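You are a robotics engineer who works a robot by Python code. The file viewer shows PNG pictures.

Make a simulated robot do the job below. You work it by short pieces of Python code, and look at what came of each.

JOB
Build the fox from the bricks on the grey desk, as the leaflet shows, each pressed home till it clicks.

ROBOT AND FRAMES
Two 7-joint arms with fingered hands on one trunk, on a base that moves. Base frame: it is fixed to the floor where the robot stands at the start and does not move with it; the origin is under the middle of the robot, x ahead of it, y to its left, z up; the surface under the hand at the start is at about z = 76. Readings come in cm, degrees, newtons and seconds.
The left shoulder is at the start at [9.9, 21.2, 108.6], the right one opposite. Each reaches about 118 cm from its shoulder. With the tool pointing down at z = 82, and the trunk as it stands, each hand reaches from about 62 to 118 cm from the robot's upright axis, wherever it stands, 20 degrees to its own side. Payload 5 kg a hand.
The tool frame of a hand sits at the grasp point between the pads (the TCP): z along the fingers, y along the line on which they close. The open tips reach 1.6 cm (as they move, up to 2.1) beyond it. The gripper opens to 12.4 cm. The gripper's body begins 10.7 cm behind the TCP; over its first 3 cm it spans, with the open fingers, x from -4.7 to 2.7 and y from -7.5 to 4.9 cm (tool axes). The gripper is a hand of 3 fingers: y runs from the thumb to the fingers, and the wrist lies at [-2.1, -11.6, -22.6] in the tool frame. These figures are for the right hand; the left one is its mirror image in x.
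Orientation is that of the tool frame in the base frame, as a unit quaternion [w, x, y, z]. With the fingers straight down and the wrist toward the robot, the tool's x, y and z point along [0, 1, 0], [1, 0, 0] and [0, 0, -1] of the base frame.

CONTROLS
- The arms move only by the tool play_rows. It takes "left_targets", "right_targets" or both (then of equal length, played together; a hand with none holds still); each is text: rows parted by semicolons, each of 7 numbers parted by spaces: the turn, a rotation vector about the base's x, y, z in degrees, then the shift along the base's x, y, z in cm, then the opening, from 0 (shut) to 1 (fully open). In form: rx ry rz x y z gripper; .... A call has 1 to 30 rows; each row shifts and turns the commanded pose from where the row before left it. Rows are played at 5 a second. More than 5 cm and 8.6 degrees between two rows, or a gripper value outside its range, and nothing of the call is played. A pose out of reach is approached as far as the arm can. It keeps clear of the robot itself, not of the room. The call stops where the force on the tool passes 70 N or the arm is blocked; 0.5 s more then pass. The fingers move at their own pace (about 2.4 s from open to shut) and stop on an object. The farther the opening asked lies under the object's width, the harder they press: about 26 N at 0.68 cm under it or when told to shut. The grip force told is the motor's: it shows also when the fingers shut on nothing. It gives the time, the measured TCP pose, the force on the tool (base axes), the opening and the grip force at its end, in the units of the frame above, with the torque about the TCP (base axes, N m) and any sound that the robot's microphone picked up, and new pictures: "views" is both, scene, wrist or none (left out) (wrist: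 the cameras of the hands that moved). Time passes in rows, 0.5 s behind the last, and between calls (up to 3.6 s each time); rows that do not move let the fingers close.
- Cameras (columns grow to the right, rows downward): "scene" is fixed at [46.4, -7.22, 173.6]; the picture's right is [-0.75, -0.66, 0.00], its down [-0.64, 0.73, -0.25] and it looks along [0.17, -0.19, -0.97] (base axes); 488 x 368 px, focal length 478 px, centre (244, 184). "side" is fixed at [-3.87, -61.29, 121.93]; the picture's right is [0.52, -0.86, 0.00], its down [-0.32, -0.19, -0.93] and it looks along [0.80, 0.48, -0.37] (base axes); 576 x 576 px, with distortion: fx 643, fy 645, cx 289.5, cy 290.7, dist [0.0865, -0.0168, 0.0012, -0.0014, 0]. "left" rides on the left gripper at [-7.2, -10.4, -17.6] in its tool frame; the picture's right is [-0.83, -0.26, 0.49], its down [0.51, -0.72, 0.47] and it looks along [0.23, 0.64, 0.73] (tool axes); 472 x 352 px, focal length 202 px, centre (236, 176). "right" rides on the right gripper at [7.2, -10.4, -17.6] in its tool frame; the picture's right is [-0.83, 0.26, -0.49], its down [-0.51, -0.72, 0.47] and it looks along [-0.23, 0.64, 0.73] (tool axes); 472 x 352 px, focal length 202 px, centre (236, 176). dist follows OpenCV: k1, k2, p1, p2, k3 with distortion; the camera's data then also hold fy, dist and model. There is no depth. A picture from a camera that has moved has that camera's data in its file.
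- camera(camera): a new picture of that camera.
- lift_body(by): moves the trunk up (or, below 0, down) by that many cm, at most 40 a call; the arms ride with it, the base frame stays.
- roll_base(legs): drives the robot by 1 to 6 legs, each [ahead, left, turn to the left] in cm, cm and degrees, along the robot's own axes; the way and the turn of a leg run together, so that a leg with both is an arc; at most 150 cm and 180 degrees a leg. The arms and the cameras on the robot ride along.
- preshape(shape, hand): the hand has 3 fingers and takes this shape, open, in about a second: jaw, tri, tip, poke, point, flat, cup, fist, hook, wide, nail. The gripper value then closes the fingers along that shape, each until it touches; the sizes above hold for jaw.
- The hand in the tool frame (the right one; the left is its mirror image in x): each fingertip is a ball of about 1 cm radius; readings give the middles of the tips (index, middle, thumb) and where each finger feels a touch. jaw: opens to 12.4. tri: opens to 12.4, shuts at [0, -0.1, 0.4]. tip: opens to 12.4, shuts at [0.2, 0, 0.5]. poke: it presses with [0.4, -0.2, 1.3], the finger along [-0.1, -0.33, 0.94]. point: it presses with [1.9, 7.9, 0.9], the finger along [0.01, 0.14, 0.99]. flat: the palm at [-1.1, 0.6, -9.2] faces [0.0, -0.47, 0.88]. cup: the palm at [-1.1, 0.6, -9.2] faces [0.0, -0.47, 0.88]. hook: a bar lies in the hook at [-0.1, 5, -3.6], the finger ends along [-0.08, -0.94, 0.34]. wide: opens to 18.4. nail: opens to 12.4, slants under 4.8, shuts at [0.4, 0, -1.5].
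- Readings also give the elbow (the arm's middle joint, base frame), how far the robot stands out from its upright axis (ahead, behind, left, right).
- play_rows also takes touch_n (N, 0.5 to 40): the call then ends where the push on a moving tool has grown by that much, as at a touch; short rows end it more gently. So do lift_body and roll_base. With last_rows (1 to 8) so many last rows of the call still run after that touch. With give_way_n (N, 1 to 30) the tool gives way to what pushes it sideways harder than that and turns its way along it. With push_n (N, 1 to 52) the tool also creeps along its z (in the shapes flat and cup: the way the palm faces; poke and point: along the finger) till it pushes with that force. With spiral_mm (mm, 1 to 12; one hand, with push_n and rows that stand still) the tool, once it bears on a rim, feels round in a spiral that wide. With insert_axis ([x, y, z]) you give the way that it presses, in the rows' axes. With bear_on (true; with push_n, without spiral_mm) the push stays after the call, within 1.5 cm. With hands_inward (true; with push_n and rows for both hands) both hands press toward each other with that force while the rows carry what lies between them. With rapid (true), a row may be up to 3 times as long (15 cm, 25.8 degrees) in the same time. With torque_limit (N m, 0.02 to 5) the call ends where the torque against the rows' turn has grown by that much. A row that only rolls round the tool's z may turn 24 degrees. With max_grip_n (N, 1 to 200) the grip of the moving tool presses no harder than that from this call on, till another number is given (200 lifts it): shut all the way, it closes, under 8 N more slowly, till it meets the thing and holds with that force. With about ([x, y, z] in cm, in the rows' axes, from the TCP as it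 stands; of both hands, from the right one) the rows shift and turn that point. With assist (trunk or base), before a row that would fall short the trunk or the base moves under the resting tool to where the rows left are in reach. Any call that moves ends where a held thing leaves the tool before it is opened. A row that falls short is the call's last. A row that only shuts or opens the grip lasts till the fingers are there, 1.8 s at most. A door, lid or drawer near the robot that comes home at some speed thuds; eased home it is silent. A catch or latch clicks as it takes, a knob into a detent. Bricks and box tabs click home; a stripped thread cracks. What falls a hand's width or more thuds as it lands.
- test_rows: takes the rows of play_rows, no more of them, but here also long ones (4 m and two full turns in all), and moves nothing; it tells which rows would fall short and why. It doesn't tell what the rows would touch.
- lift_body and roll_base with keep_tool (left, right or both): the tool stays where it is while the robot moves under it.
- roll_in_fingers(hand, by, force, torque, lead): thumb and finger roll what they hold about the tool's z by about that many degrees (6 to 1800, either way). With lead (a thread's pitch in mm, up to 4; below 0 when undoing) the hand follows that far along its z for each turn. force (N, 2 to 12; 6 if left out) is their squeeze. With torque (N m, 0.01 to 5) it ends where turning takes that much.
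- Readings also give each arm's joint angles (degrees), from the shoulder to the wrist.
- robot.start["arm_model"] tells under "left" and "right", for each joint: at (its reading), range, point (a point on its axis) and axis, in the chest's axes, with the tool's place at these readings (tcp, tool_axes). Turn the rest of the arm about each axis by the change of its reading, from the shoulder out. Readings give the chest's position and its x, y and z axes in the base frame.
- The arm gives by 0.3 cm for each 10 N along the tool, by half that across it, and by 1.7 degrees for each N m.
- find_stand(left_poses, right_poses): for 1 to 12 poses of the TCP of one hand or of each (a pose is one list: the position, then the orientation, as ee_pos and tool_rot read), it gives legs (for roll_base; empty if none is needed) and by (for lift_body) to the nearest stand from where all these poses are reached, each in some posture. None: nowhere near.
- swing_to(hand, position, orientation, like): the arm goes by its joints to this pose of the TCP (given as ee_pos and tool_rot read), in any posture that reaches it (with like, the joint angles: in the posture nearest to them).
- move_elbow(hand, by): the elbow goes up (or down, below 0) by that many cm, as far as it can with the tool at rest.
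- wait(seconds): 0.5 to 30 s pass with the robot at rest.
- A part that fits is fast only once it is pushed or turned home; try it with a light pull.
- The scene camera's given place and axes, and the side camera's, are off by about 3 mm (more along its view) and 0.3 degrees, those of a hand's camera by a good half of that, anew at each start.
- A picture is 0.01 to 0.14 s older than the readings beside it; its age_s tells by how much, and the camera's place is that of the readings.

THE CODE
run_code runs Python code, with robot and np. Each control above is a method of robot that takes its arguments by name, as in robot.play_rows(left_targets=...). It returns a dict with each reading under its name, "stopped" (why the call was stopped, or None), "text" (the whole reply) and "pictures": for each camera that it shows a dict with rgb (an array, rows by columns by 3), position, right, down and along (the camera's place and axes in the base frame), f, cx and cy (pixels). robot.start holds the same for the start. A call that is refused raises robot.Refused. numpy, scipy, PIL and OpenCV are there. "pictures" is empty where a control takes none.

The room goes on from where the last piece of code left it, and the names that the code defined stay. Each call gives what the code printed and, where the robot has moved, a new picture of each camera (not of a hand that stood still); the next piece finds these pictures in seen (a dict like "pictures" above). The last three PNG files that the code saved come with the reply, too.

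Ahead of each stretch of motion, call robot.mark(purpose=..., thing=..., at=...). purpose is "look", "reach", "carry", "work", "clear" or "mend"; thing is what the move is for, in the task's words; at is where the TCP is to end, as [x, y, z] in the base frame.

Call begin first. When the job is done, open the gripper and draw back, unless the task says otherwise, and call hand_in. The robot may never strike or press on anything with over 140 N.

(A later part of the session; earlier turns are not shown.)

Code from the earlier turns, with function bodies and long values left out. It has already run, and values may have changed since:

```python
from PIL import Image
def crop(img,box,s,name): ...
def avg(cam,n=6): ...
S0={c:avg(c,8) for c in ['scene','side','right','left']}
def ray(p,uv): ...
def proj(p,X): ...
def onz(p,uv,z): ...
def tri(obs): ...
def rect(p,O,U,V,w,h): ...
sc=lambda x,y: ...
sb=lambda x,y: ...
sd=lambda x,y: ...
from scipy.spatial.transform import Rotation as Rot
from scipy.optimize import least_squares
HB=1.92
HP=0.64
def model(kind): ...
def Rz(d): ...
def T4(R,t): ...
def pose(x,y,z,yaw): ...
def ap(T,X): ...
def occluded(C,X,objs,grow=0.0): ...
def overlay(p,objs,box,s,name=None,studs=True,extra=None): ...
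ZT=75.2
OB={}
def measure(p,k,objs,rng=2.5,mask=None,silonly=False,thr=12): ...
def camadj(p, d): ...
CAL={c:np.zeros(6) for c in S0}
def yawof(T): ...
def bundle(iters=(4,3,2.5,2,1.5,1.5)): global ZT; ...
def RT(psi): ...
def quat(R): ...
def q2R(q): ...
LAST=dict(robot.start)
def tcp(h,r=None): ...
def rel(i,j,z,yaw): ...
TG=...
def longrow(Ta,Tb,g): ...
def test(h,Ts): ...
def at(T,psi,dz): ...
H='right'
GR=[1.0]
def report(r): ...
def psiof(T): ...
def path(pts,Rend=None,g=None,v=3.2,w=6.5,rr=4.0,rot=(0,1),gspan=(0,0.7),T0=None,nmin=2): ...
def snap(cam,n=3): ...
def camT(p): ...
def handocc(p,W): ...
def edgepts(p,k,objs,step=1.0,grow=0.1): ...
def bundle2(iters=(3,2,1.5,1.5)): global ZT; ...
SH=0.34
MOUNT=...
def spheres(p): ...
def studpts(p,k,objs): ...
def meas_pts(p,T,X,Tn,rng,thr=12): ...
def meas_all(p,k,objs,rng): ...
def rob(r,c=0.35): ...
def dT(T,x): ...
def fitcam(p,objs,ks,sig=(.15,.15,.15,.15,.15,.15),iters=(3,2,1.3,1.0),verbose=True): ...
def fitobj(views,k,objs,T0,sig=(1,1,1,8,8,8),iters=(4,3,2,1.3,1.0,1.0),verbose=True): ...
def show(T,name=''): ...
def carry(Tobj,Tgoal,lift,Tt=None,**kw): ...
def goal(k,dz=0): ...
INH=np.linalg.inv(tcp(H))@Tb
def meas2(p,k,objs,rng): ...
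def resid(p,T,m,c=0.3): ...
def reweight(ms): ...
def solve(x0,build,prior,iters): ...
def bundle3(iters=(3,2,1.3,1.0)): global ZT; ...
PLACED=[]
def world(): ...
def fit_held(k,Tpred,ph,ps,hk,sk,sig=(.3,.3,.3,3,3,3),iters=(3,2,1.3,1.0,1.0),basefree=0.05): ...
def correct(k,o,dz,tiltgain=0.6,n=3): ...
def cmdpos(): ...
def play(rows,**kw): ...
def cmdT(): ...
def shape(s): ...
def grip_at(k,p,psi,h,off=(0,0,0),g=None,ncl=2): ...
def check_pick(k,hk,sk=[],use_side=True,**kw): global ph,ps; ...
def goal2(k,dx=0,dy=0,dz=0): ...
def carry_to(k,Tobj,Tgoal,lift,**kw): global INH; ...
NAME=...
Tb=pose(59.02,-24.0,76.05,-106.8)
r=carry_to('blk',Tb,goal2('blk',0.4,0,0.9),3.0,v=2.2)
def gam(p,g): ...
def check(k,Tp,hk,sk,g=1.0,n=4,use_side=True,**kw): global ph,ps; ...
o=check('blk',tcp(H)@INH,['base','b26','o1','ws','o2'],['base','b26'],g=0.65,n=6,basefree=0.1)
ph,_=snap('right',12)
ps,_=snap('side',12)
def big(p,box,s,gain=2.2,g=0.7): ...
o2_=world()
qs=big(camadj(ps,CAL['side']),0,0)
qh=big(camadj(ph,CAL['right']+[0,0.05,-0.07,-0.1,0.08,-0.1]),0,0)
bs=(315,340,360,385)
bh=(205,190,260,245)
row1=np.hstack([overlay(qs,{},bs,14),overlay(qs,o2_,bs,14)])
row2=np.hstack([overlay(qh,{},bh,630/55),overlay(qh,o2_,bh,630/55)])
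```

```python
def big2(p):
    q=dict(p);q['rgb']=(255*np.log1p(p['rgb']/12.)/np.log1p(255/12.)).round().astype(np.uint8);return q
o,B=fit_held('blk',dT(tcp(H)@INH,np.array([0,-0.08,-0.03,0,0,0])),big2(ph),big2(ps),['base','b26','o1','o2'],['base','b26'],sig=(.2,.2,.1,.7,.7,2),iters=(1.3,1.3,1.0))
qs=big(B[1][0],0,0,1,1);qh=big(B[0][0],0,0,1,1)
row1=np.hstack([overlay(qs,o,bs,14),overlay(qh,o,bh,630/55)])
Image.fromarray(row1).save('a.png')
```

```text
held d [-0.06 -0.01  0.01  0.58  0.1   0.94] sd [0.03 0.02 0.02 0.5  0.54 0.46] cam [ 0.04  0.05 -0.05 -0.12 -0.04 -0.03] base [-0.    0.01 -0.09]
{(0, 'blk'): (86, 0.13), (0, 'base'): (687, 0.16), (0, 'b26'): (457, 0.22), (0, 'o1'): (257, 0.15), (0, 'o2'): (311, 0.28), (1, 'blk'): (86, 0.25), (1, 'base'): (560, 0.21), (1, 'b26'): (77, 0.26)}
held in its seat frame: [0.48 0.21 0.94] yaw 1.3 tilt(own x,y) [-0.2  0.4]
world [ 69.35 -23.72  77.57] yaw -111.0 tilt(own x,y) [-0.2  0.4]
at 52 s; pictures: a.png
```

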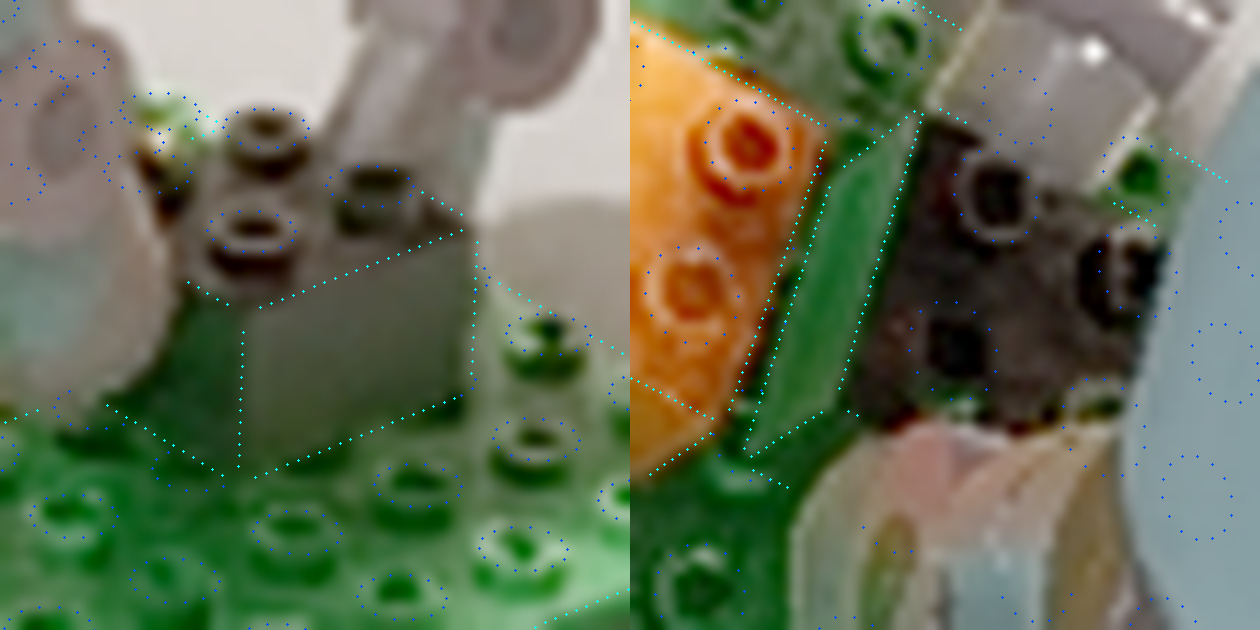

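```python
OB['base']=o['base']
rows=correct('blk',o,0.42,tiltgain=0.3)
robot.mark(purpose='work',thing=NAME['blk'],at=[float(v) for v in goal('blk')[:3,3]+[0,0,2.0]])
r=play(rows)
def check_dark(k,Tp,hk,sk,**kw):
    global ph,ps
    ph,_=snap('right',10);ps,_=snap('side',10);ps['tcp']=ph['tcp']
    o,B=fit_held(k,Tp,big2(ph),big2(ps),hk,sk,**kw)
    Image.fromarray(np.hstack([overlay(B[1][0],o,bs,14),overlay(B[0][0],o,bh,630/55)])).save('a.png');return o
o=check_dark('blk',goal('blk',0.42),['base','b26','o1','o2'],['base','b26'],sig=(.2,.2,.15,1,1,2),iters=(1.8,1.3,1.0))
```

```text
correction [-0.14 -0.01 -1.29] [-0.01  0.53 -0.52]
t 53.2 stop None pos [ 69.44 -23.18  79.04] psi -24.6 tilt [-0.12  0.19] F [-0.2, -0.7, -0.5] Tq [0.0, 0.01, 0.0] w 2.87 gf 25.6 tips [[0.25, 2.16, 0.42], [-1.29, -0.32, -7.12], [0.07, -2.42, 0.31]]
   right joints allow a turn about the tool's z of: [80.0, -60.0]
held d [ 0.03  0.01 -0.04  0.38  0.11 -0.98] sd [0.03 0.03 0.02 0.73 0.69 0.66] cam [ 0.03  0.14 -0.03  0.01 -0.04 -0.05] base [-0.02 -0.    0.02]
{(0, 'blk'): (52, 0.15), (0, 'base'): (521, 0.32), (0, 'b26'): (424, 0.24), (0, 'o1'): (265, 0.13), (0, 'o2'): (254, 0.31), (1, 'blk'): (89, 0.27), (1, 'base'): (556, 0.21), (1, 'b26'): (62, 0.19)}
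held in its seat frame: [-0.03  0.04  0.38] yaw -1.0 tilt(own x,y) [-0.2  0.3]
world [ 69.37 -23.18  77.01] yaw -113.3 tilt(own x,y) [-0.2  0.3]
at 53 s; pictures: scene, right, side, a.png
```

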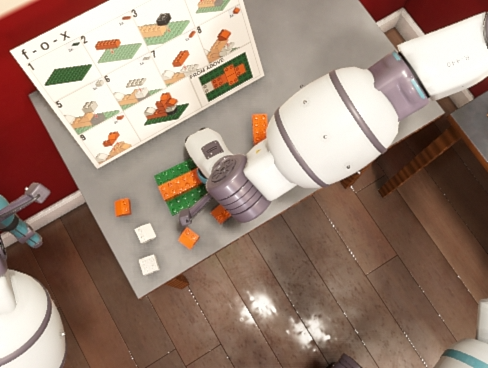

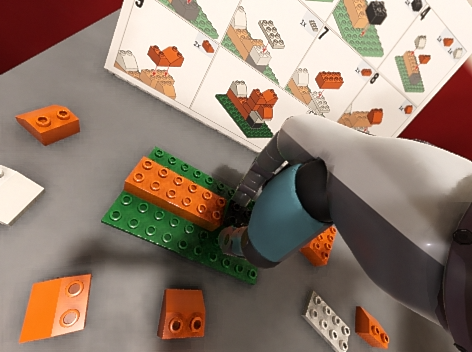

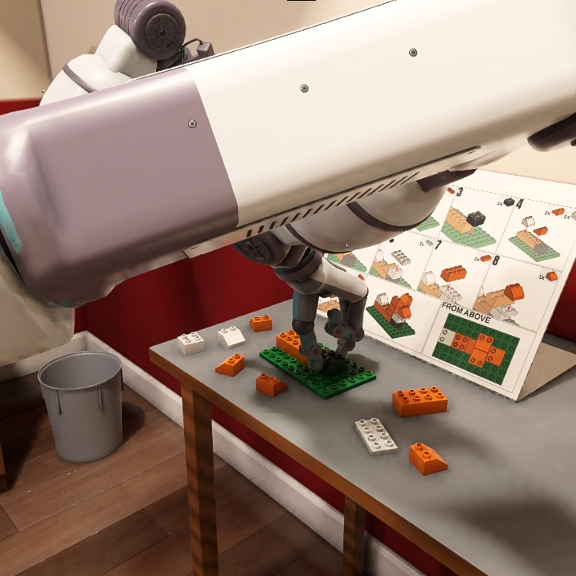

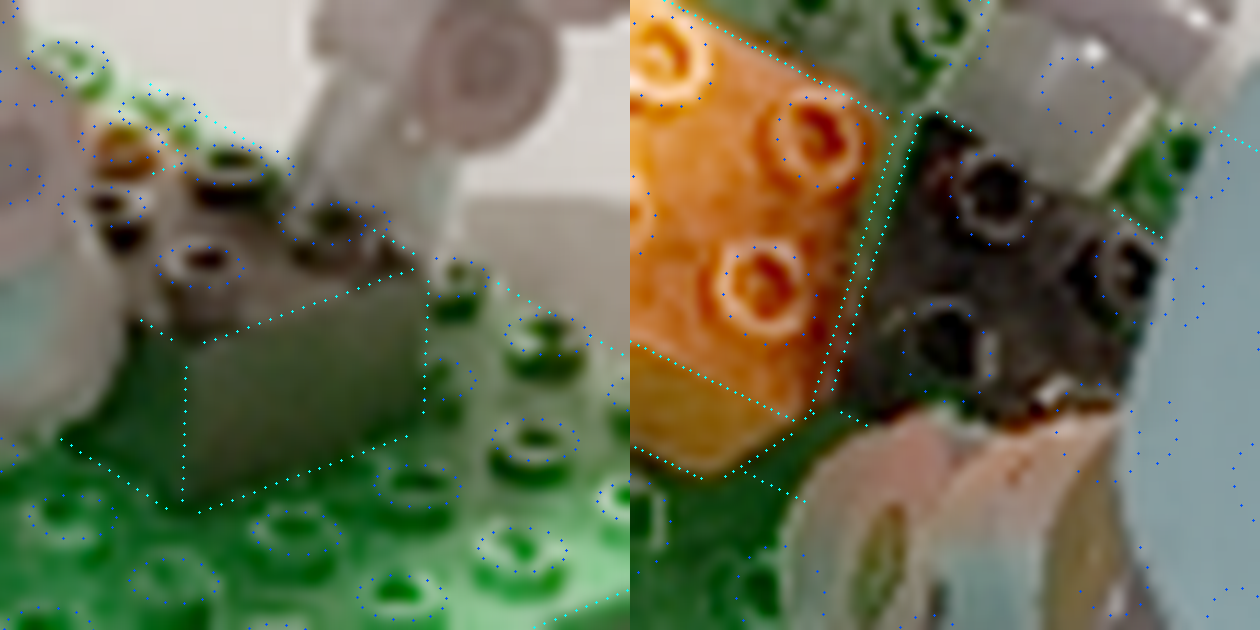

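```python
OB['base']=o['base']
def press(n,rows=6):
    r=play([[0,0,0,0,0,0,GR[0]]]*rows,push_n=n,insert_axis=[0,0,-1]);print(r.get('right_touch'));return r
r=press(24)
o=check_dark('blk',goal('blk',0.05),['base','b26','o1','o2'],['base','b26'],sig=(.2,.2,.15,1.5,1.5,2),iters=(1.8,1.3,1.0))
```

```text
t 54.5 stop None pos [ 69.56 -23.2   78.53] psi -24.7 tilt [-0.07 -0.32] F [-2.7, -0.9, 24.0] Tq [0.08, 0.01, -0.11] w 2.92 gf 26.0 tips [[0.18, 2.23, 0.39], [-1.29, -0.32, -7.12], [-0.05, -2.45, 0.29]]
   right joints allow a turn about the tool's z of: [80.0, -60.0]
[[0.3, 1.66, 0.67], None, [0.12, -1.75, 0.45]]
held d [ 0.04  0.04  0.15  0.74 -0.22 -1.34] sd [0.03 0.04 0.02 0.86 0.83 0.6 ] cam [ 0.18 -0.01 -0.21 -0.06 -0.03 -0.21] base [ 0.06 -0.06 -0.84]
{(0, 'blk'): (53, 0.23), (0, 'base'): (481, 0.25), (0, 'b26'): (299, 0.4), (0, 'o1'): (130, 0.28), (0, 'o2'): (336, 0.25), (1, 'blk'): (87, 0.25), (1, 'base'): (542, 0.18), (1, 'b26'): (56, 0.09)}
held in its seat frame: [-0.08 -0.01  0.2 ] yaw -0.5 tilt(own x,y) [-0.1  0.8]
world [ 69.37 -23.16  76.83] yaw -113.6 tilt(own x,y) [-0.1  0.8]
at 55 s; pictures: scene, right, side, a.png
```

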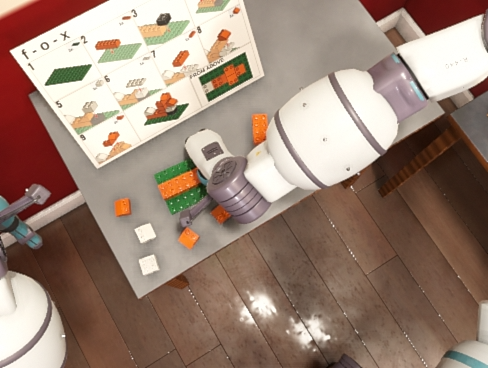

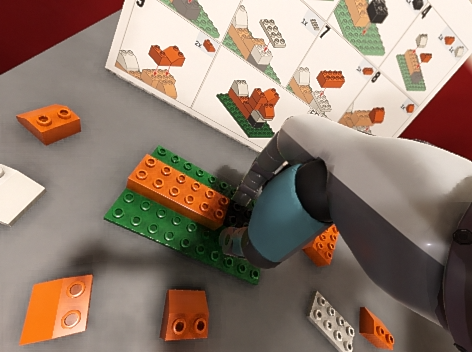

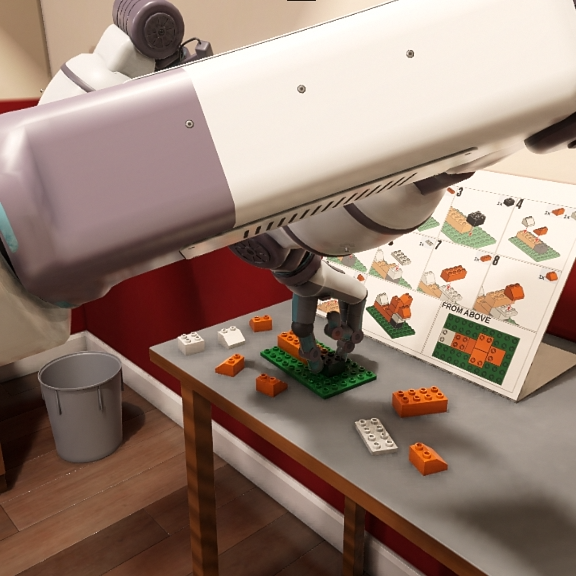

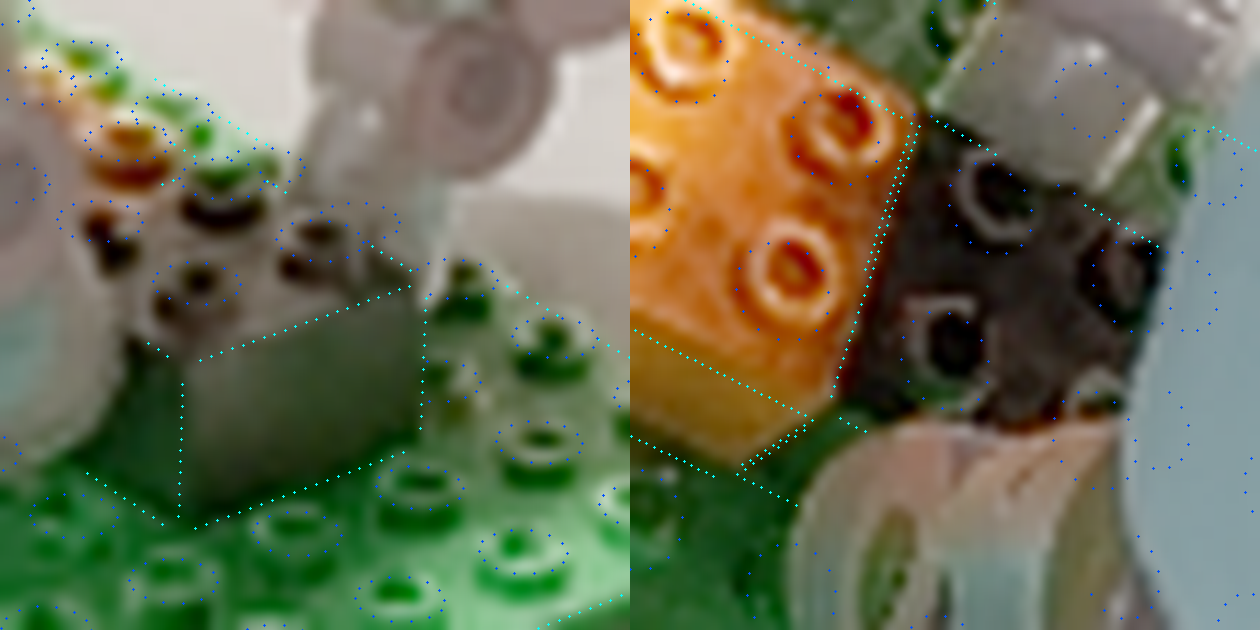

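```python
o,B=fit_held('blk',goal('blk',0.2),big2(ph),big2(ps),['base','b26','o1','o2','o3'],['base','b26'],sig=(.2,.2,.15,1.5,1.5,2),iters=(4,3,2,1.3,1.0),basefree=0.3)
overlay(B[0][0],o,(0,100,330,352),4.2,'a.png');overlay(B[1][0],o,(250,320,385,405),9,'b.png');print(cmdpos())
```

```text
held d [ 0.08  0.06 -0.05 -0.17  0.24 -0.31] sd [0.03 0.04 0.02 0.85 0.73 0.59] cam [ 0.08  0.08 -0.04 -0.17 -0.13 -0.18] base [ 0.1  -0.05 -0.96]
{(0, 'blk'): (62, 0.13), (0, 'base'): (641, 0.19), (0, 'b26'): (440, 0.25), (0, 'o1'): (263, 0.14), (0, 'o2'): (328, 0.25), (0, 'o3'): (236, 0.15), (1, 'blk'): (88, 0.29), (1, 'base'): (540, 0.16), (1, 'b26'): (61, 0.25)}
held in its seat frame: [-0.09 -0.01  0.15] yaw 0.6 tilt(own x,y) [-0.2 -0.2]
world [ 69.41 -23.14  76.78] yaw -112.6 tilt(own x,y) [-0.2 -0.2]
[ 69.53673827 -23.15958632  77.38816229]
at 55 s; pictures: scene, side, a.png, b.png
```

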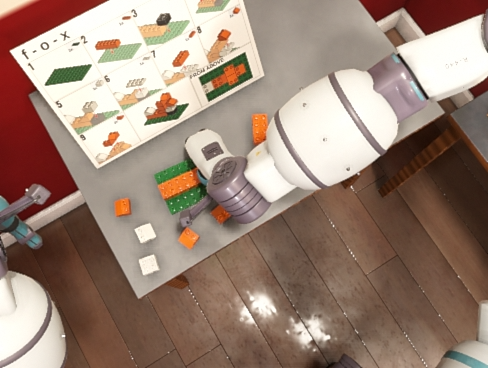

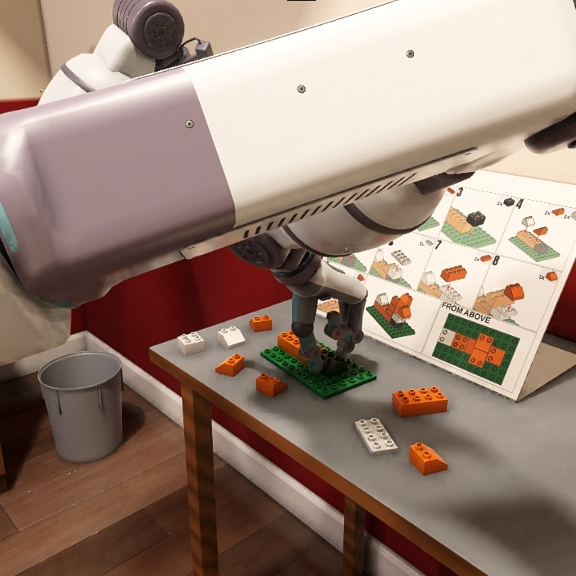

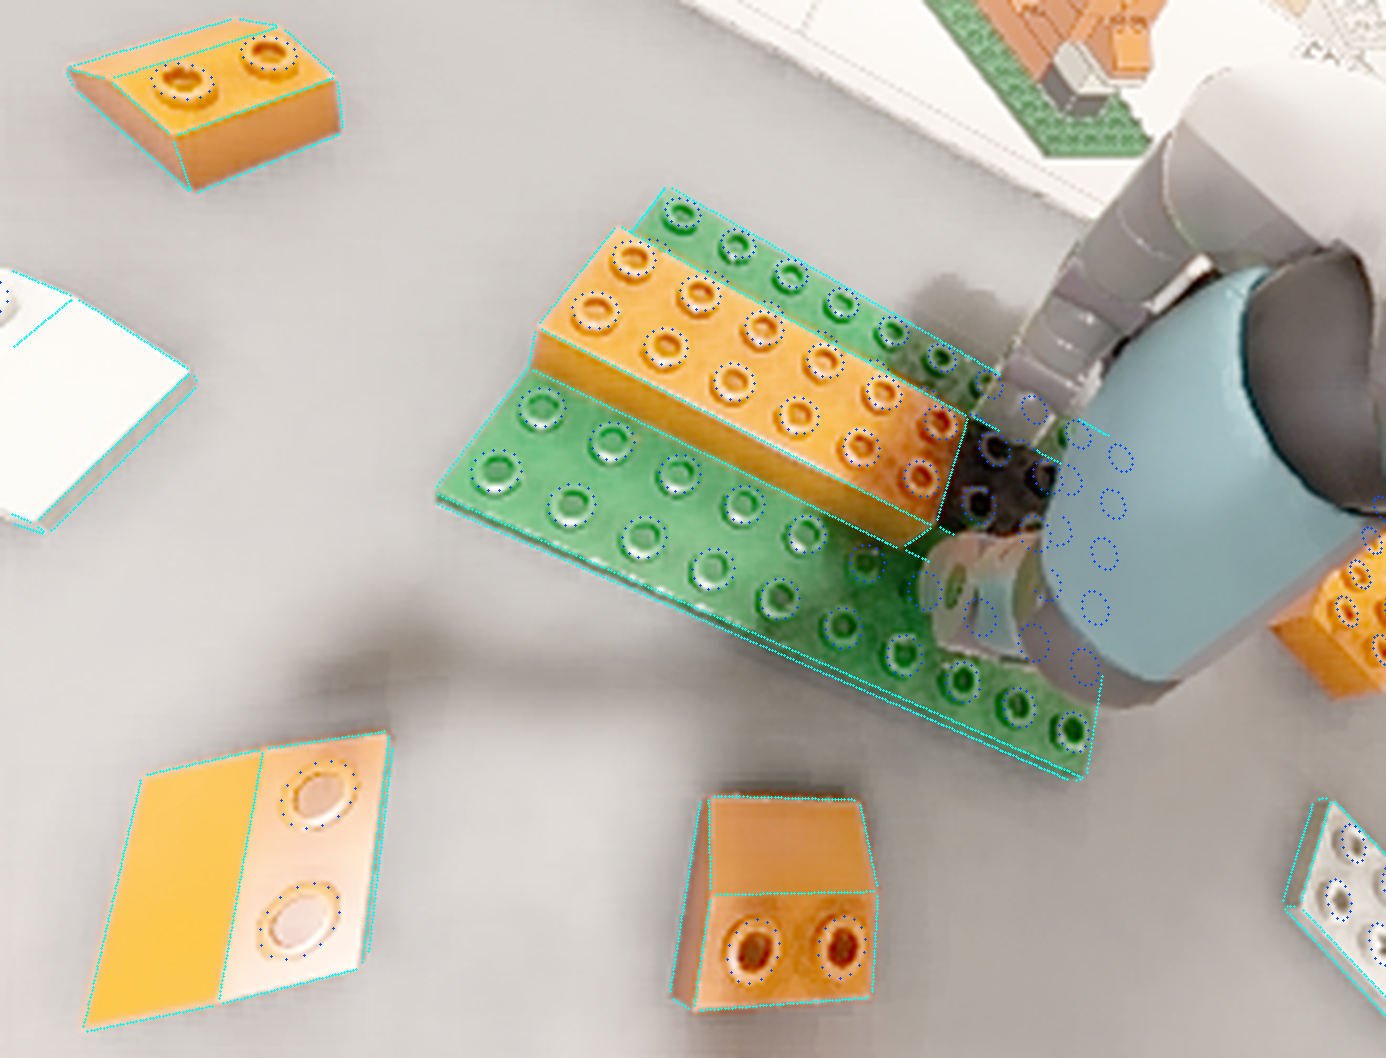

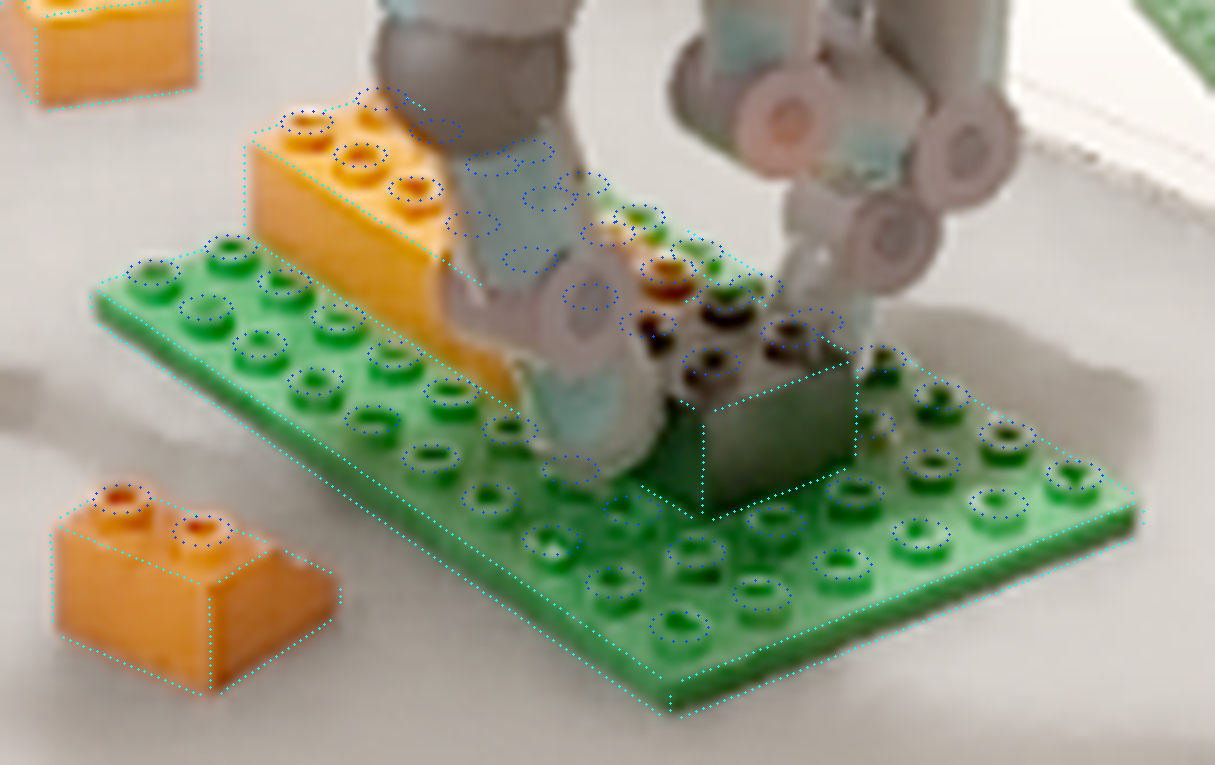

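```python
OB['base']=o['base']
def top_press_prep(k,loc,top,unload,gopen=0.33,dpsi=0,off=(0,0,0)):
    """unload, let go, rise over the brick and shut the fingertips above loc (brick frame); top = height of its stud tops"""
    c=cmdpos();pt=ap(goal(k),[loc[0],loc[1],0])-np.array(off);dx,dy=pt[:2]-c[:2];rise=top+1.62+0.35-(c[2]+unload)
    rows=([[0,0,0,0,0,unload,GR[0]]] if unload>0.03 else [])+[[0,0,0,0,0,0,gopen],[0,0,0,0,0,rise*.35,gopen],[0,0,dpsi*.4,dx*.3,dy*.3,rise*.45,gopen],[0,0,dpsi*.6,dx*.7,dy*.7,rise*.2,gopen],[0,0,0,0,0,0,0],[0,0,0,0,0,-0.35,0]]
    return play(rows)
r=top_press_prep('blk',(0.1,0),ZT+HP+HB+SH+0.2,1.15)
r=press(30)
o=check_dark('blk',goal('blk',0.05),['base','b26','o1','o2'],['base','b26'],sig=(.2,.2,.15,1.5,1.5,2),iters=(3,2,1.3,1.0),basefree=0.2)
```

```text
t 58.8 stop None pos [ 69.29 -23.3   80.78] psi -24.5 tilt [-0.06  0.1 ] F [0.6, 0.0, 2.9] Tq [0.02, -0.04, 0.01] w 0.01 gf 25.8 tips [[0.41, 0.58, 0.44], [-1.15, -0.41, -6.19], [-0.06, -0.83, 0.4]]
   right joints allow a turn about the tool's z of: [80.0, -60.0]
t 60.5 stop None pos [ 69.57 -23.35  80.62] psi -24.7 tilt [-0.21 -0.95] F [-1.3, -6.2, 30.6] Tq [0.0, -0.33, -0.09] w 0.01 gf 26.8 tips [[0.38, 0.35, 0.51], [-1.19, -0.4, -6.66], [-0.13, -0.95, 0.38]]
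   right joints allow a turn about the tool's z of: [80.0, -60.0]
   heard: click
[[0.53, 0.59, 1.31], None, None]
held d [ 0.02 -0.1  -0.07  0.27  0.43  0.63] sd [0.03 0.03 0.02 0.69 0.76 0.62] cam [-0.    0.06  0.03 -0.12 -0.03 -0.  ] base [-0.04 -0.11  0.94]
{(0, 'blk'): (79, 0.13), (0, 'base'): (701, 0.18), (0, 'b26'): (453, 0.24), (0, 'o1'): (244, 0.13), (0, 'o2'): (296, 0.27), (1, 'blk'): (81, 0.23), (1, 'base'): (593, 0.21), (1, 'b26'): (90, 0.26)}
held in its seat frame: [-0.04  0.   -0.02] yaw -0.3 tilt(own x,y) [-0.5  0.1]
world [ 69.41 -23.32  76.61] yaw -112.6 tilt(own x,y) [-0.5  0.1]
at 61 s; pictures: scene, right, side, a.png
```

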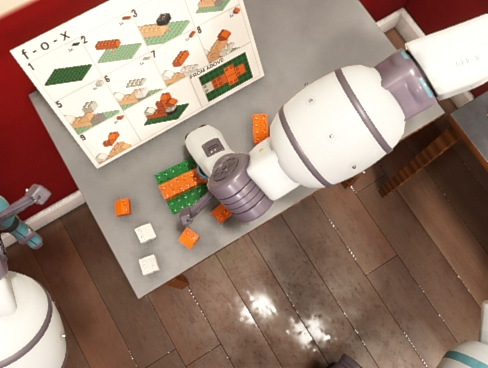

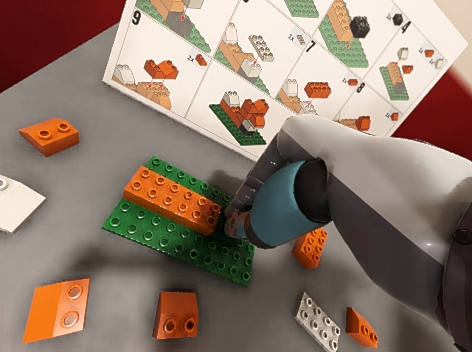

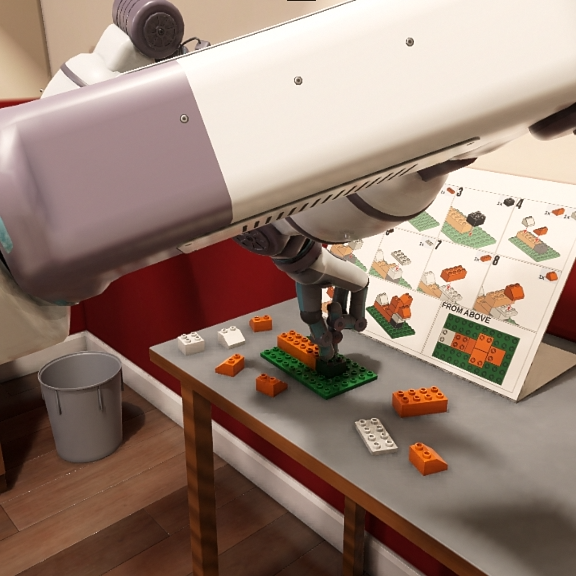

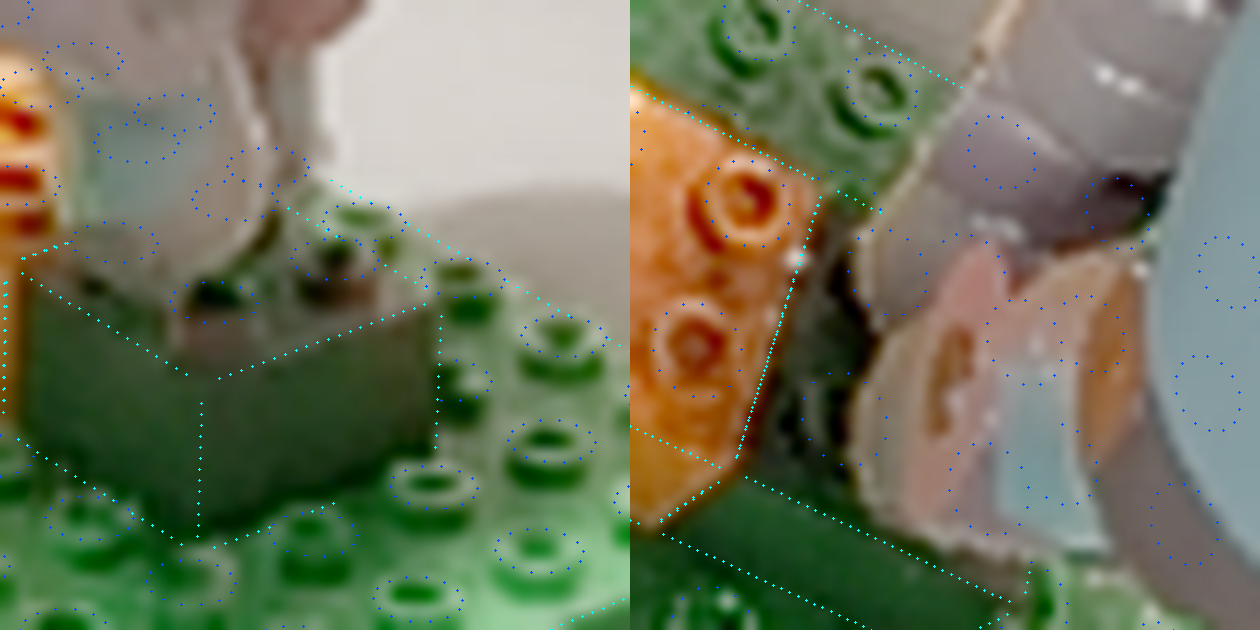

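```python
OB['base']=o['base'];PLACED.append('blk');OB['blk']=goal('blk');OB['b26']=goal('b26')
def rowtxt(rows):return ';'.join(' '.join('%.3f'%v for v in r) for r in rows)
T0=cmdT();gp=ap(OB['o1'],[-0.25,0,0]);psi=yawof(OB['o1'])-90
gp=gp-RT(psi)@[0.12,0,0]
rowsR=path([[T0[0,3],T0[1,3],84],[gp[0],gp[1],84],[gp[0],gp[1],80.5]],RT(psi),g=0.38,gspan=(0.15,0.6),T0=T0,v=2.8,rot=(0.2,0.85))
n=len(rowsR);m=int(n*0.6);f=np.diff(0.5-0.5*np.cos(np.pi*np.linspace(0,1,m+1)))
rowsL=[[0,0,0,-1*a,16*a,0,1] for a in f]+[[0,0,0,0,0,0,1]]*(n-m)
print(n,m,robot.test_rows(left_targets=rowtxt(rowsL),right_targets=rowtxt(rowsR))['text'])
```

```text
13 7 right hand would fall short: row 10, 11 (row 10: joint 2 at its end (1 is at the shoulder); short by 1.1 cm and 1.0 degrees; another posture of the arm reaches the last pose; with assist the robot looks for a place from which the rows are in reach)
left fingertips at the last pose, as now bent (base frame): [[90.3, 21.9, 100.2], [90.3, 24.4, 100.1], [76.0, 22.8, 100.4]]
right fingertips at the last pose, as now bent (base frame): [[78.2, -5.7, 79.9], [76.6, -6.4, 87.1], [76.8, -5.3, 80.0]]
at 61 s; pictures: scene, side
```

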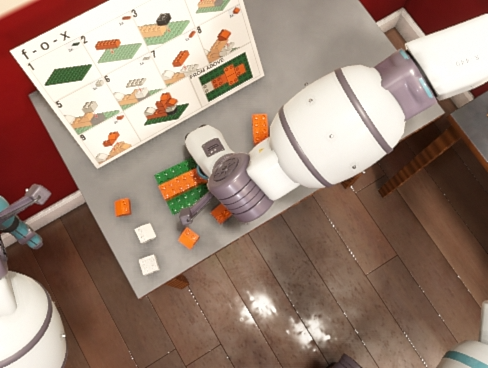

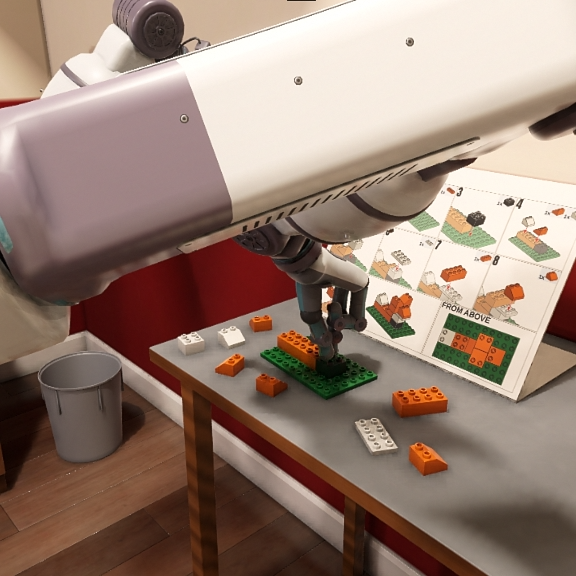

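```python
print(LAST['right_joint angles'],LAST['right_elbow'])
for v in (2.2,1.7,1.3):
    rowsR=path([[T0[0,3],T0[1,3],84],[gp[0],gp[1],84],[gp[0],gp[1],80.5]],RT(psi),g=0.38,gspan=(0.15,0.6),T0=T0,v=v,rot=(0.2,0.85))
    n=len(rowsR);m=int(n*0.6);f=np.diff(0.5-0.5*np.cos(np.pi*np.linspace(0,1,m+1)))
    rowsL=[[0,0,0,-1*a,16*a,0,1] for a in f]+[[0,0,0,0,0,0,1]]*(n-m)
    print(n,m,robot.test_rows(left_targets=rowtxt(rowsL),right_targets=rowtxt(rowsR))['text'].split('\n')[0])
AM=robot.start['arm_model']['right']
def fk(q,chest=None):
    T=np.eye(4);pts=[]
    for i in range(7):
        a=np.array(AM['axis'][i]);p=np.array(AM['point'][i]);pts.append(ap(T,p))
        R=Rot.from_rotvec(a/np.linalg.norm(a)*(q[i]-AM['at'][i]),degrees=True).as_matrix();T=T@T4(R,p-R@p)
    C=T4(np.array(robot.start['chest axes']).T,robot.start['chest position'])
    return C@T@T4(np.array(AM['tool_axes']).T,AM['tcp']),ap(C,np.array(pts))
print(fk(LAST['right_joint angles'])[0][:3,3],tcp(H)[:3,3])
lo,hi=np.array(AM['range']).T
def ik(T,q0,ez=None):
    def res(q):
        F,P=fk(q);r=np.r_[F[:3,3]-T[:3,3],Rot.from_matrix(F[:3,:3]@T[:3,:3].T).as_rotvec(degrees=True)*0.5,(q-q0)*0.0005]
        return r if ez is None else np.r_[r,(P[3,2]-ez)*0.3]
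    s=least_squares(res,np.clip(q0,lo+.1,hi-.1),bounds=(lo,hi));return s.x,np.abs(s.fun[:6]).max(),fk(s.x)[1][3]
q0=np.array(LAST['right_joint angles'])
for k,ps_ in [('o1',-40.3),('ws',-21.5),('wb',-29),('o2',5),('o3',83),('o4',52.4),('wp',-44.8),('b24',-45.7),('b24',44.3)]:
    q=q0
    for ez in (124,118,112,106,100):
        q,e,el=ik(T4(RT(ps_),OB[k][:3,3]+[0,0,4]),q,ez);print(k,ps_,ez,q.round(0),round(e,2),el.round(0))
```

```text
[-24.4, 130.8, 46.4, 125.8, 53.7, -70.4, 109.8] [39.82, -55.64, 122.81]
17 10 right hand would fall short: row 13, 14, 15 (row 13: joint 2 at its end (1 is at the shoulder); short by 1.0 cm and 0.0 degrees; another posture of the arm reaches the last pose; with assist the robot looks for a place from which the rows are in reach)
22 13 right hand would fall short: row 17, 18, 19 (row 17: joint 2 at its end (1 is at the shoulder); short by 1.2 cm and 1.0 degrees; another posture of the arm reaches the last pose; with assist the robot looks for a place from which the rows are in reach)
28 16 right hand would fall short: row 21, 22, 23, 24 (row 21: joint 2 at its end (1 is at the shoulder); short by 0.5 cm and 0.0 degrees; another posture of the arm reaches the last pose; with assist the robot looks for a place from which the rows are in reach)
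[ 69.69063906 -23.26020346  80.55972758] [ 69.57 -23.35  80.62]
o1 -40.3 124 [-45. 147.  72. 109.  60. -88. 119.] 2.41 [ 51. -44. 114.]
o1 -40.3 118 [-48. 147.  76. 109.  58. -91. 118.] 2.06 [ 52. -44. 112.]
o1 -40.3 112 [-53. 147.  82. 108.  55. -95. 115.] 1.77 [ 52. -44. 109.]
o1 -40.3 106 [-58. 147.  88. 108.  51. -99. 113.] 1.61 [ 52. -44. 105.]
o1 -40.3 100 [ -64.  147.   95.  108.   47. -103.  110.] 1.65 [ 51. -44. 102.]
ws -21.5 124 [-37. 147.  63. 120.  58. -79. 115.] 0.85 [ 50. -44. 119.]
ws -21.5 118 [-41. 147.  67. 120.  56. -84. 114.] 0.28 [ 51. -44. 117.]
ws -21.5 112 [-48. 146.  75. 119.  53. -90. 110.] 0.0 [ 51. -45. 112.]
ws -21.5 106 [-57. 144.  86. 119.  49. -96. 105.] 0.0 [ 51. -46. 106.]
ws -21.5 100 [ -66.  145.   96.  119.   44. -102.   99.] 0.0 [ 50. -46. 100.]
wb -29 124 [-43. 147.  72. 125.  58. -90. 123.] 2.57 [ 51. -44. 115.]
wb -29 118 [-48. 147.  76. 125.  56. -94. 122.] 2.18 [ 52. -44. 112.]
wb -29 112 [-53. 147.  81. 124.  54. -98. 120.] 1.86 [ 52. -44. 109.]
wb -29 106 [ -58.  147.   87.  124.   51. -103.  117.] 1.66 [ 52. -44. 105.]
wb -29 100 [ -65.  147.   93.  124.   47. -107.  113.] 1.66 [ 51. -44. 101.]
o2 5 124 [-26. 138.  49. 133.  48. -61. 100.] 0.0 [ 44. -51. 124.]
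o2 5 118 [-36. 133.  60. 133.  48. -67.  94.] 0.0 [ 44. -54. 118.]
o2 5 112 [-46. 130.  72. 133.  47. -73.  88.] 0.0 [ 43. -55. 112.]
o2 5 106 [-58. 129.  85. 133.  46. -79.  82.] 0.0 [ 43. -56. 106.]
o2 5 100 [-66. 129.  94. 133.  45. -83.  78.] 0.03 [ 42. -56. 102.]
o3 83 124 [-18. 127.  36. 118. 134. -32. -56.] 0.0 [ 36. -58. 124.]
o3 83 118 [-29. 121.  51. 118. 122. -39. -47.] 0.0 [ 35. -61. 118.]
o3 83 112 [-43. 117.  69. 118. 113. -47. -41.] 0.0 [ 34. -62. 112.]
o3 83 106 [-60. 115.  90. 118. 106. -55. -38.] 0.0 [ 33. -63. 106.]
o3 83 100 [-66. 115.  97. 118. 104. -57. -37.] 0.05 [ 33. -63. 104.]
o4 52.4 124 [ 29. 111. -16. 119. 131. -31. -51.] 0.0 [ 15. -66. 124.]
o4 52.4 118 [ 37. 103. -18. 119. 119. -38. -42.] 0.0 [ 13. -68. 118.]
o4 52.4 112 [ 61.  95. -36. 119. 110. -46. -37.] 0.0 [ 12. -69. 112.]
o4 52.4 106 [ 165.   94. -134.  119.  104.  -54.  -33.] 0.0 [ 11. -69. 106.]
o4 52.4 100 [ 170.   96. -139.  120.  103.  -55.  -33.] 0.42 [ 10. -69. 105.]
wp -44.8 124 [ -8. 119.  27. 138.  54. -78. 123.] 0.0 [ 29. -62. 124.]
wp -44.8 118 [-19. 112.  41. 138.  52. -85. 118.] 0.0 [ 28. -65. 118.]
wp -44.8 112 [-37. 107.  62. 138.  50. -92. 112.] 0.0 [ 27. -66. 112.]
wp -44.8 106 [-63. 105.  91. 138.  47. -98. 107.] 0.0 [ 26. -66. 106.]
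wp -44.8 100 [-66. 106.  93. 137.  46. -98. 106.] 0.1 [ 26. -66. 105.]
b24 -45.7 124 [-14. 123.  33. 124.  57. -73. 117.] 0.0 [ 33. -60. 124.]
b24 -45.7 118 [-25. 117.  47. 124.  55. -80. 111.] 0.0 [ 32. -63. 118.]
b24 -45.7 112 [-41. 112.  67. 124.  51. -87. 106.] 0.0 [ 31. -64. 112.]
b24 -45.7 106 [-61. 111.  90. 124.  48. -93. 101.] 0.0 [ 30. -65. 106.]
b24 -45.7 100 [-66. 111.  96. 124.  47. -95. 100.] 0.07 [ 30. -64. 105.]
b24 44.3 124 [ -1. 116.  15. 112. -58.  25. 151.] 0.0 [ 26. -64. 124.]
b24 44.3 118 [-10. 108.  30. 112. -71.  33. 159.] 0.0 [ 24. -66. 118.]
b24 44.3 112 [-31. 102.  56. 112. -79.  42. 163.] 0.0 [ 23. -67. 112.]
b24 44.3 106 [-66. 101.  96. 112. -85.  49. 164.] 0.01 [ 22. -67. 106.]
b24 44.3 100 [-66. 101.  96. 112. -85.  49. 164.] 0.1 [ 22. -67. 106.]
at 61 s; pictures: scene, side
```

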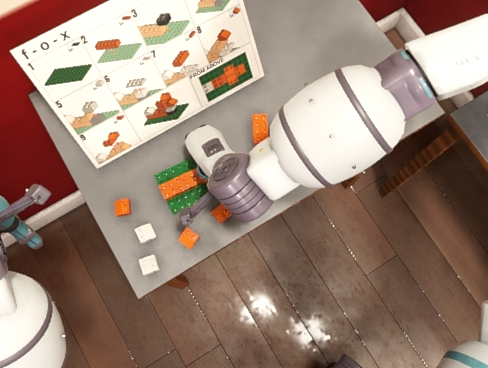

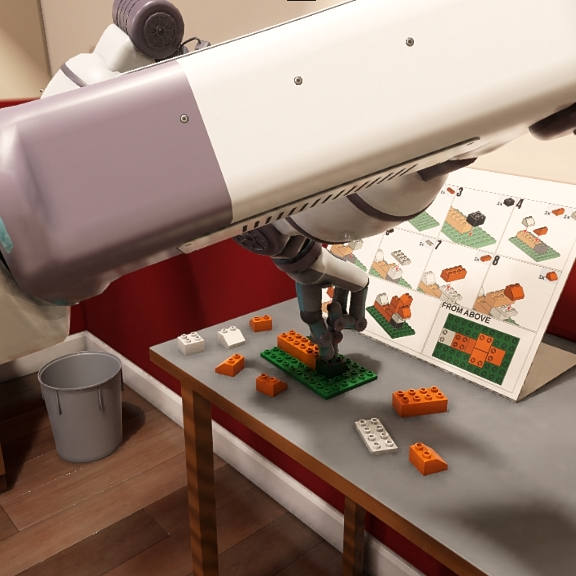

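```python
def RTt(psi,lean):
    # lean about the pinch line: the wrist goes toward the tool's -x
    return RT(psi)@Rot.from_euler('y',lean,degrees=True).as_matrix()
print(RTt(0,12)@[0,0,-22.6])
for k,ps_ in [('o1',-40.3),('ws',-21.5),('wb',-29)]:
    for lean in (10,14,18):
        q,e,el=ik(T4(RTt(ps_,lean),OB[k][:3,3]+[0,0,6]),q0,120);print(k,lean,q.round(0),round(e,2),el.round(0))
for lean in (10,14):
    gp=ap(OB['o1'],[-0.25,0,0])-RTt(psi,lean)@[0.12,0,0.38];gp[2]=0
    rowsR=path([[T0[0,3],T0[1,3],84],[gp[0],gp[1],84],[gp[0],gp[1],80.5]],RTt(psi,lean),g=0.38,gspan=(0.15,0.6),T0=T0,v=2.4,rot=(0.2,0.8))
    n=len(rowsR);m=int(n*0.6);f=np.diff(0.5-0.5*np.cos(np.pi*np.linspace(0,1,m+1)))
    rowsL=[[0,0,0,-1*a,16*a,0,1] for a in f]+[[0,0,0,0,0,0,1]]*(n-m)
    print(n,m,robot.test_rows(left_targets=rowtxt(rowsL),right_targets=rowtxt(rowsR))['text'].split('\n')[0])
```

```text
[ 0.         -4.69880421 22.10613578]
o1 10 [-42. 147.  69. 112.  58. -84. 127.] 0.8 [ 51. -44. 116.]
o1 14 [-39. 147.  66. 113.  56. -80. 132.] 0.44 [ 51. -44. 118.]
o1 18 [-37. 147.  63. 114.  54. -76. 137.] 0.18 [ 50. -44. 119.]
ws 10 [-35. 144.  62. 123.  54. -74. 121.] 0.0 [ 49. -47. 120.]
ws 14 [-35. 143.  61. 124.  51. -70. 124.] 0.0 [ 48. -48. 120.]
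ws 18 [-34. 141.  59. 126.  48. -67. 128.] 0.0 [ 47. -49. 120.]
wb 10 [-41. 147.  70. 128.  55. -86. 131.] 0.84 [ 51. -44. 117.]
wb 14 [-39. 147.  67. 129.  53. -83. 136.] 0.45 [ 51. -44. 118.]
wb 18 [-37. 147.  64. 130.  50. -80. 141.] 0.16 [ 50. -44. 119.]
16 9 every row is in reach
16 9 every row is in reach
at 61 s; pictures: scene, side
```

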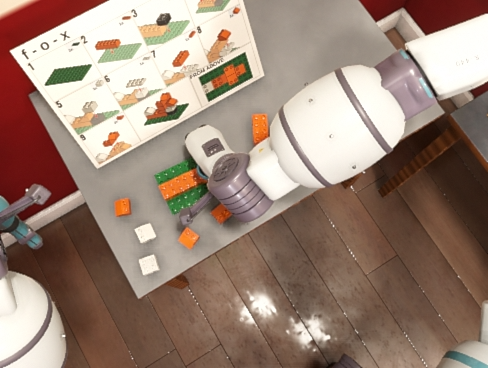

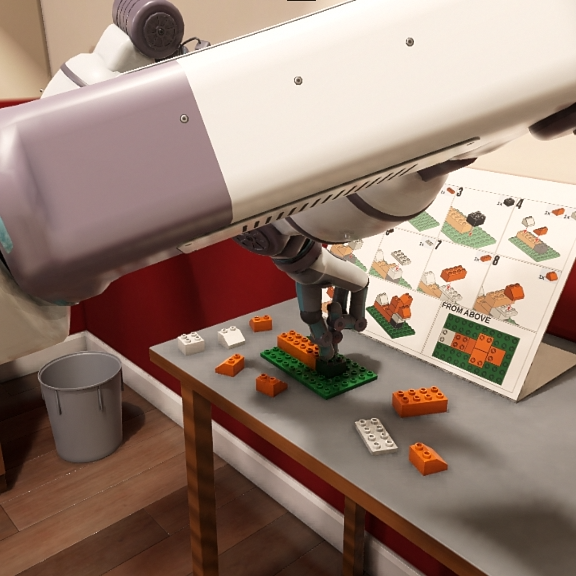

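```python
LEAN=12
Rg=RTt(psi,LEAN)
def grasp_tcp(k,loc,Rg,hc):
    """TCP that puts the pinch at loc (brick frame), hc over the desk"""
    return ap(OB[k],[loc[0],loc[1],hc])-Rg@[0.13,-0.05,0.37]
gp=grasp_tcp('o1',(-0.3,0),Rg,1.4);print(gp)
rowsR=path([[T0[0,3],T0[1,3],84],[gp[0],gp[1],84],[gp[0],gp[1],80.7]],Rg,g=0.38,gspan=(0.15,0.6),T0=T0,v=2.4,rot=(0.2,0.8))
n=len(rowsR);m=int(n*0.6);f=np.diff(0.5-0.5*np.cos(np.pi*np.linspace(0,1,m+1)))
rowsL=[[0,0,0,-1*a,16*a,0,1] for a in f]+[[0,0,0,0,0,0,1]]*(n-m)
robot.mark(purpose='reach',thing=NAME['o1'],at=[float(v) for v in gp])
r=play(rowsR+[[0,0,0,0,0,0,0.38]],left_targets=rowtxt(rowsL+[[0,0,0,0,0,0,1]]))
print(r['right_joint angles'],r['right_elbow'],cmdpos())
def hover_fit(k,hk,box=(130,130,310,310)):
    """where the brick lies relative to the hand, from the hand camera"""
    global ph
    ph,_=snap('right');Tc=camT(ph)@np.linalg.inv(MOUNT);print('camera-derived tcp',Tc[:3,3].round(2))
    def build(x):
        o=world();o[k]=dT(OB[k],np.array([x[0],x[1],0,0,0,x[2]]));o['base']=dT(OB['base'],np.array([x[9],x[10],0,0,0,x[11]]))
        for a in PLACED:o[a]=o['base']@TG[a]
        return [(camadj(ph,CAL['right']+x[3:9]),o,[k]+hk)]
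    x,sd,stat=solve(np.zeros(12),build,lambda x:x/np.array([.1,.1,1,.12,.12,.12,.12,.12,.12,.2,.2,1.5]),(3,2,1.3,1.0))
    q,o,_=build(x)[0];print(x.round(2),stat)
    Tv=camT(camadj(ph,x[3:9]))@np.linalg.inv(MOUNT);print('vision tcp',Tv[:3,3].round(2))
    overlay(q,o,box,5,'a.png',extra=ap(ph['tcp'],ph['tips']))
    return o,Tv
o,Tv=hover_fit('o1',['base','b26','ws'],box=(130,130,380,352))
```

```text
[77.63513021 -5.90622436 77.72779819]
t 64.1 stop None pos [77.47 -5.99 80.7 ] psi -40.3 tilt [ 9.28 -7.47] F [0.6, 1.1, -0.1] Tq [-0.01, -0.02, -0.01] w 4.62 gf 0.1 tips [[-0.02, 3.28, 0.45], [-1.25, -0.37, -5.61], [-0.02, -3.39, 0.32]]
   left joints allow a turn about the tool's z of: [190.0, -150.0]
   right joints allow a turn about the tool's z of: [0.0, -90.0]
[-45.9, 146.7, 72.5, 111.8, 53.8, -85.9, 127.9] [51.48, -44.63, 113.17] [77.53643985 -5.82294722 80.64268662]
camera-derived tcp [77.37 -6.03 80.78]
[ 0.02  0.04 -0.11 -0.01  0.2   0.01 -0.11 -0.04  0.02 -0.1  -0.02 -1.19] {(0, 'o1'): (129, 0.2), (0, 'base'): (118, 0.3), (0, 'ws'): (204, 0.18)}
vision tcp [77.19 -5.97 80.63]
at 64 s; pictures: scene, right, left, side, a.png
```

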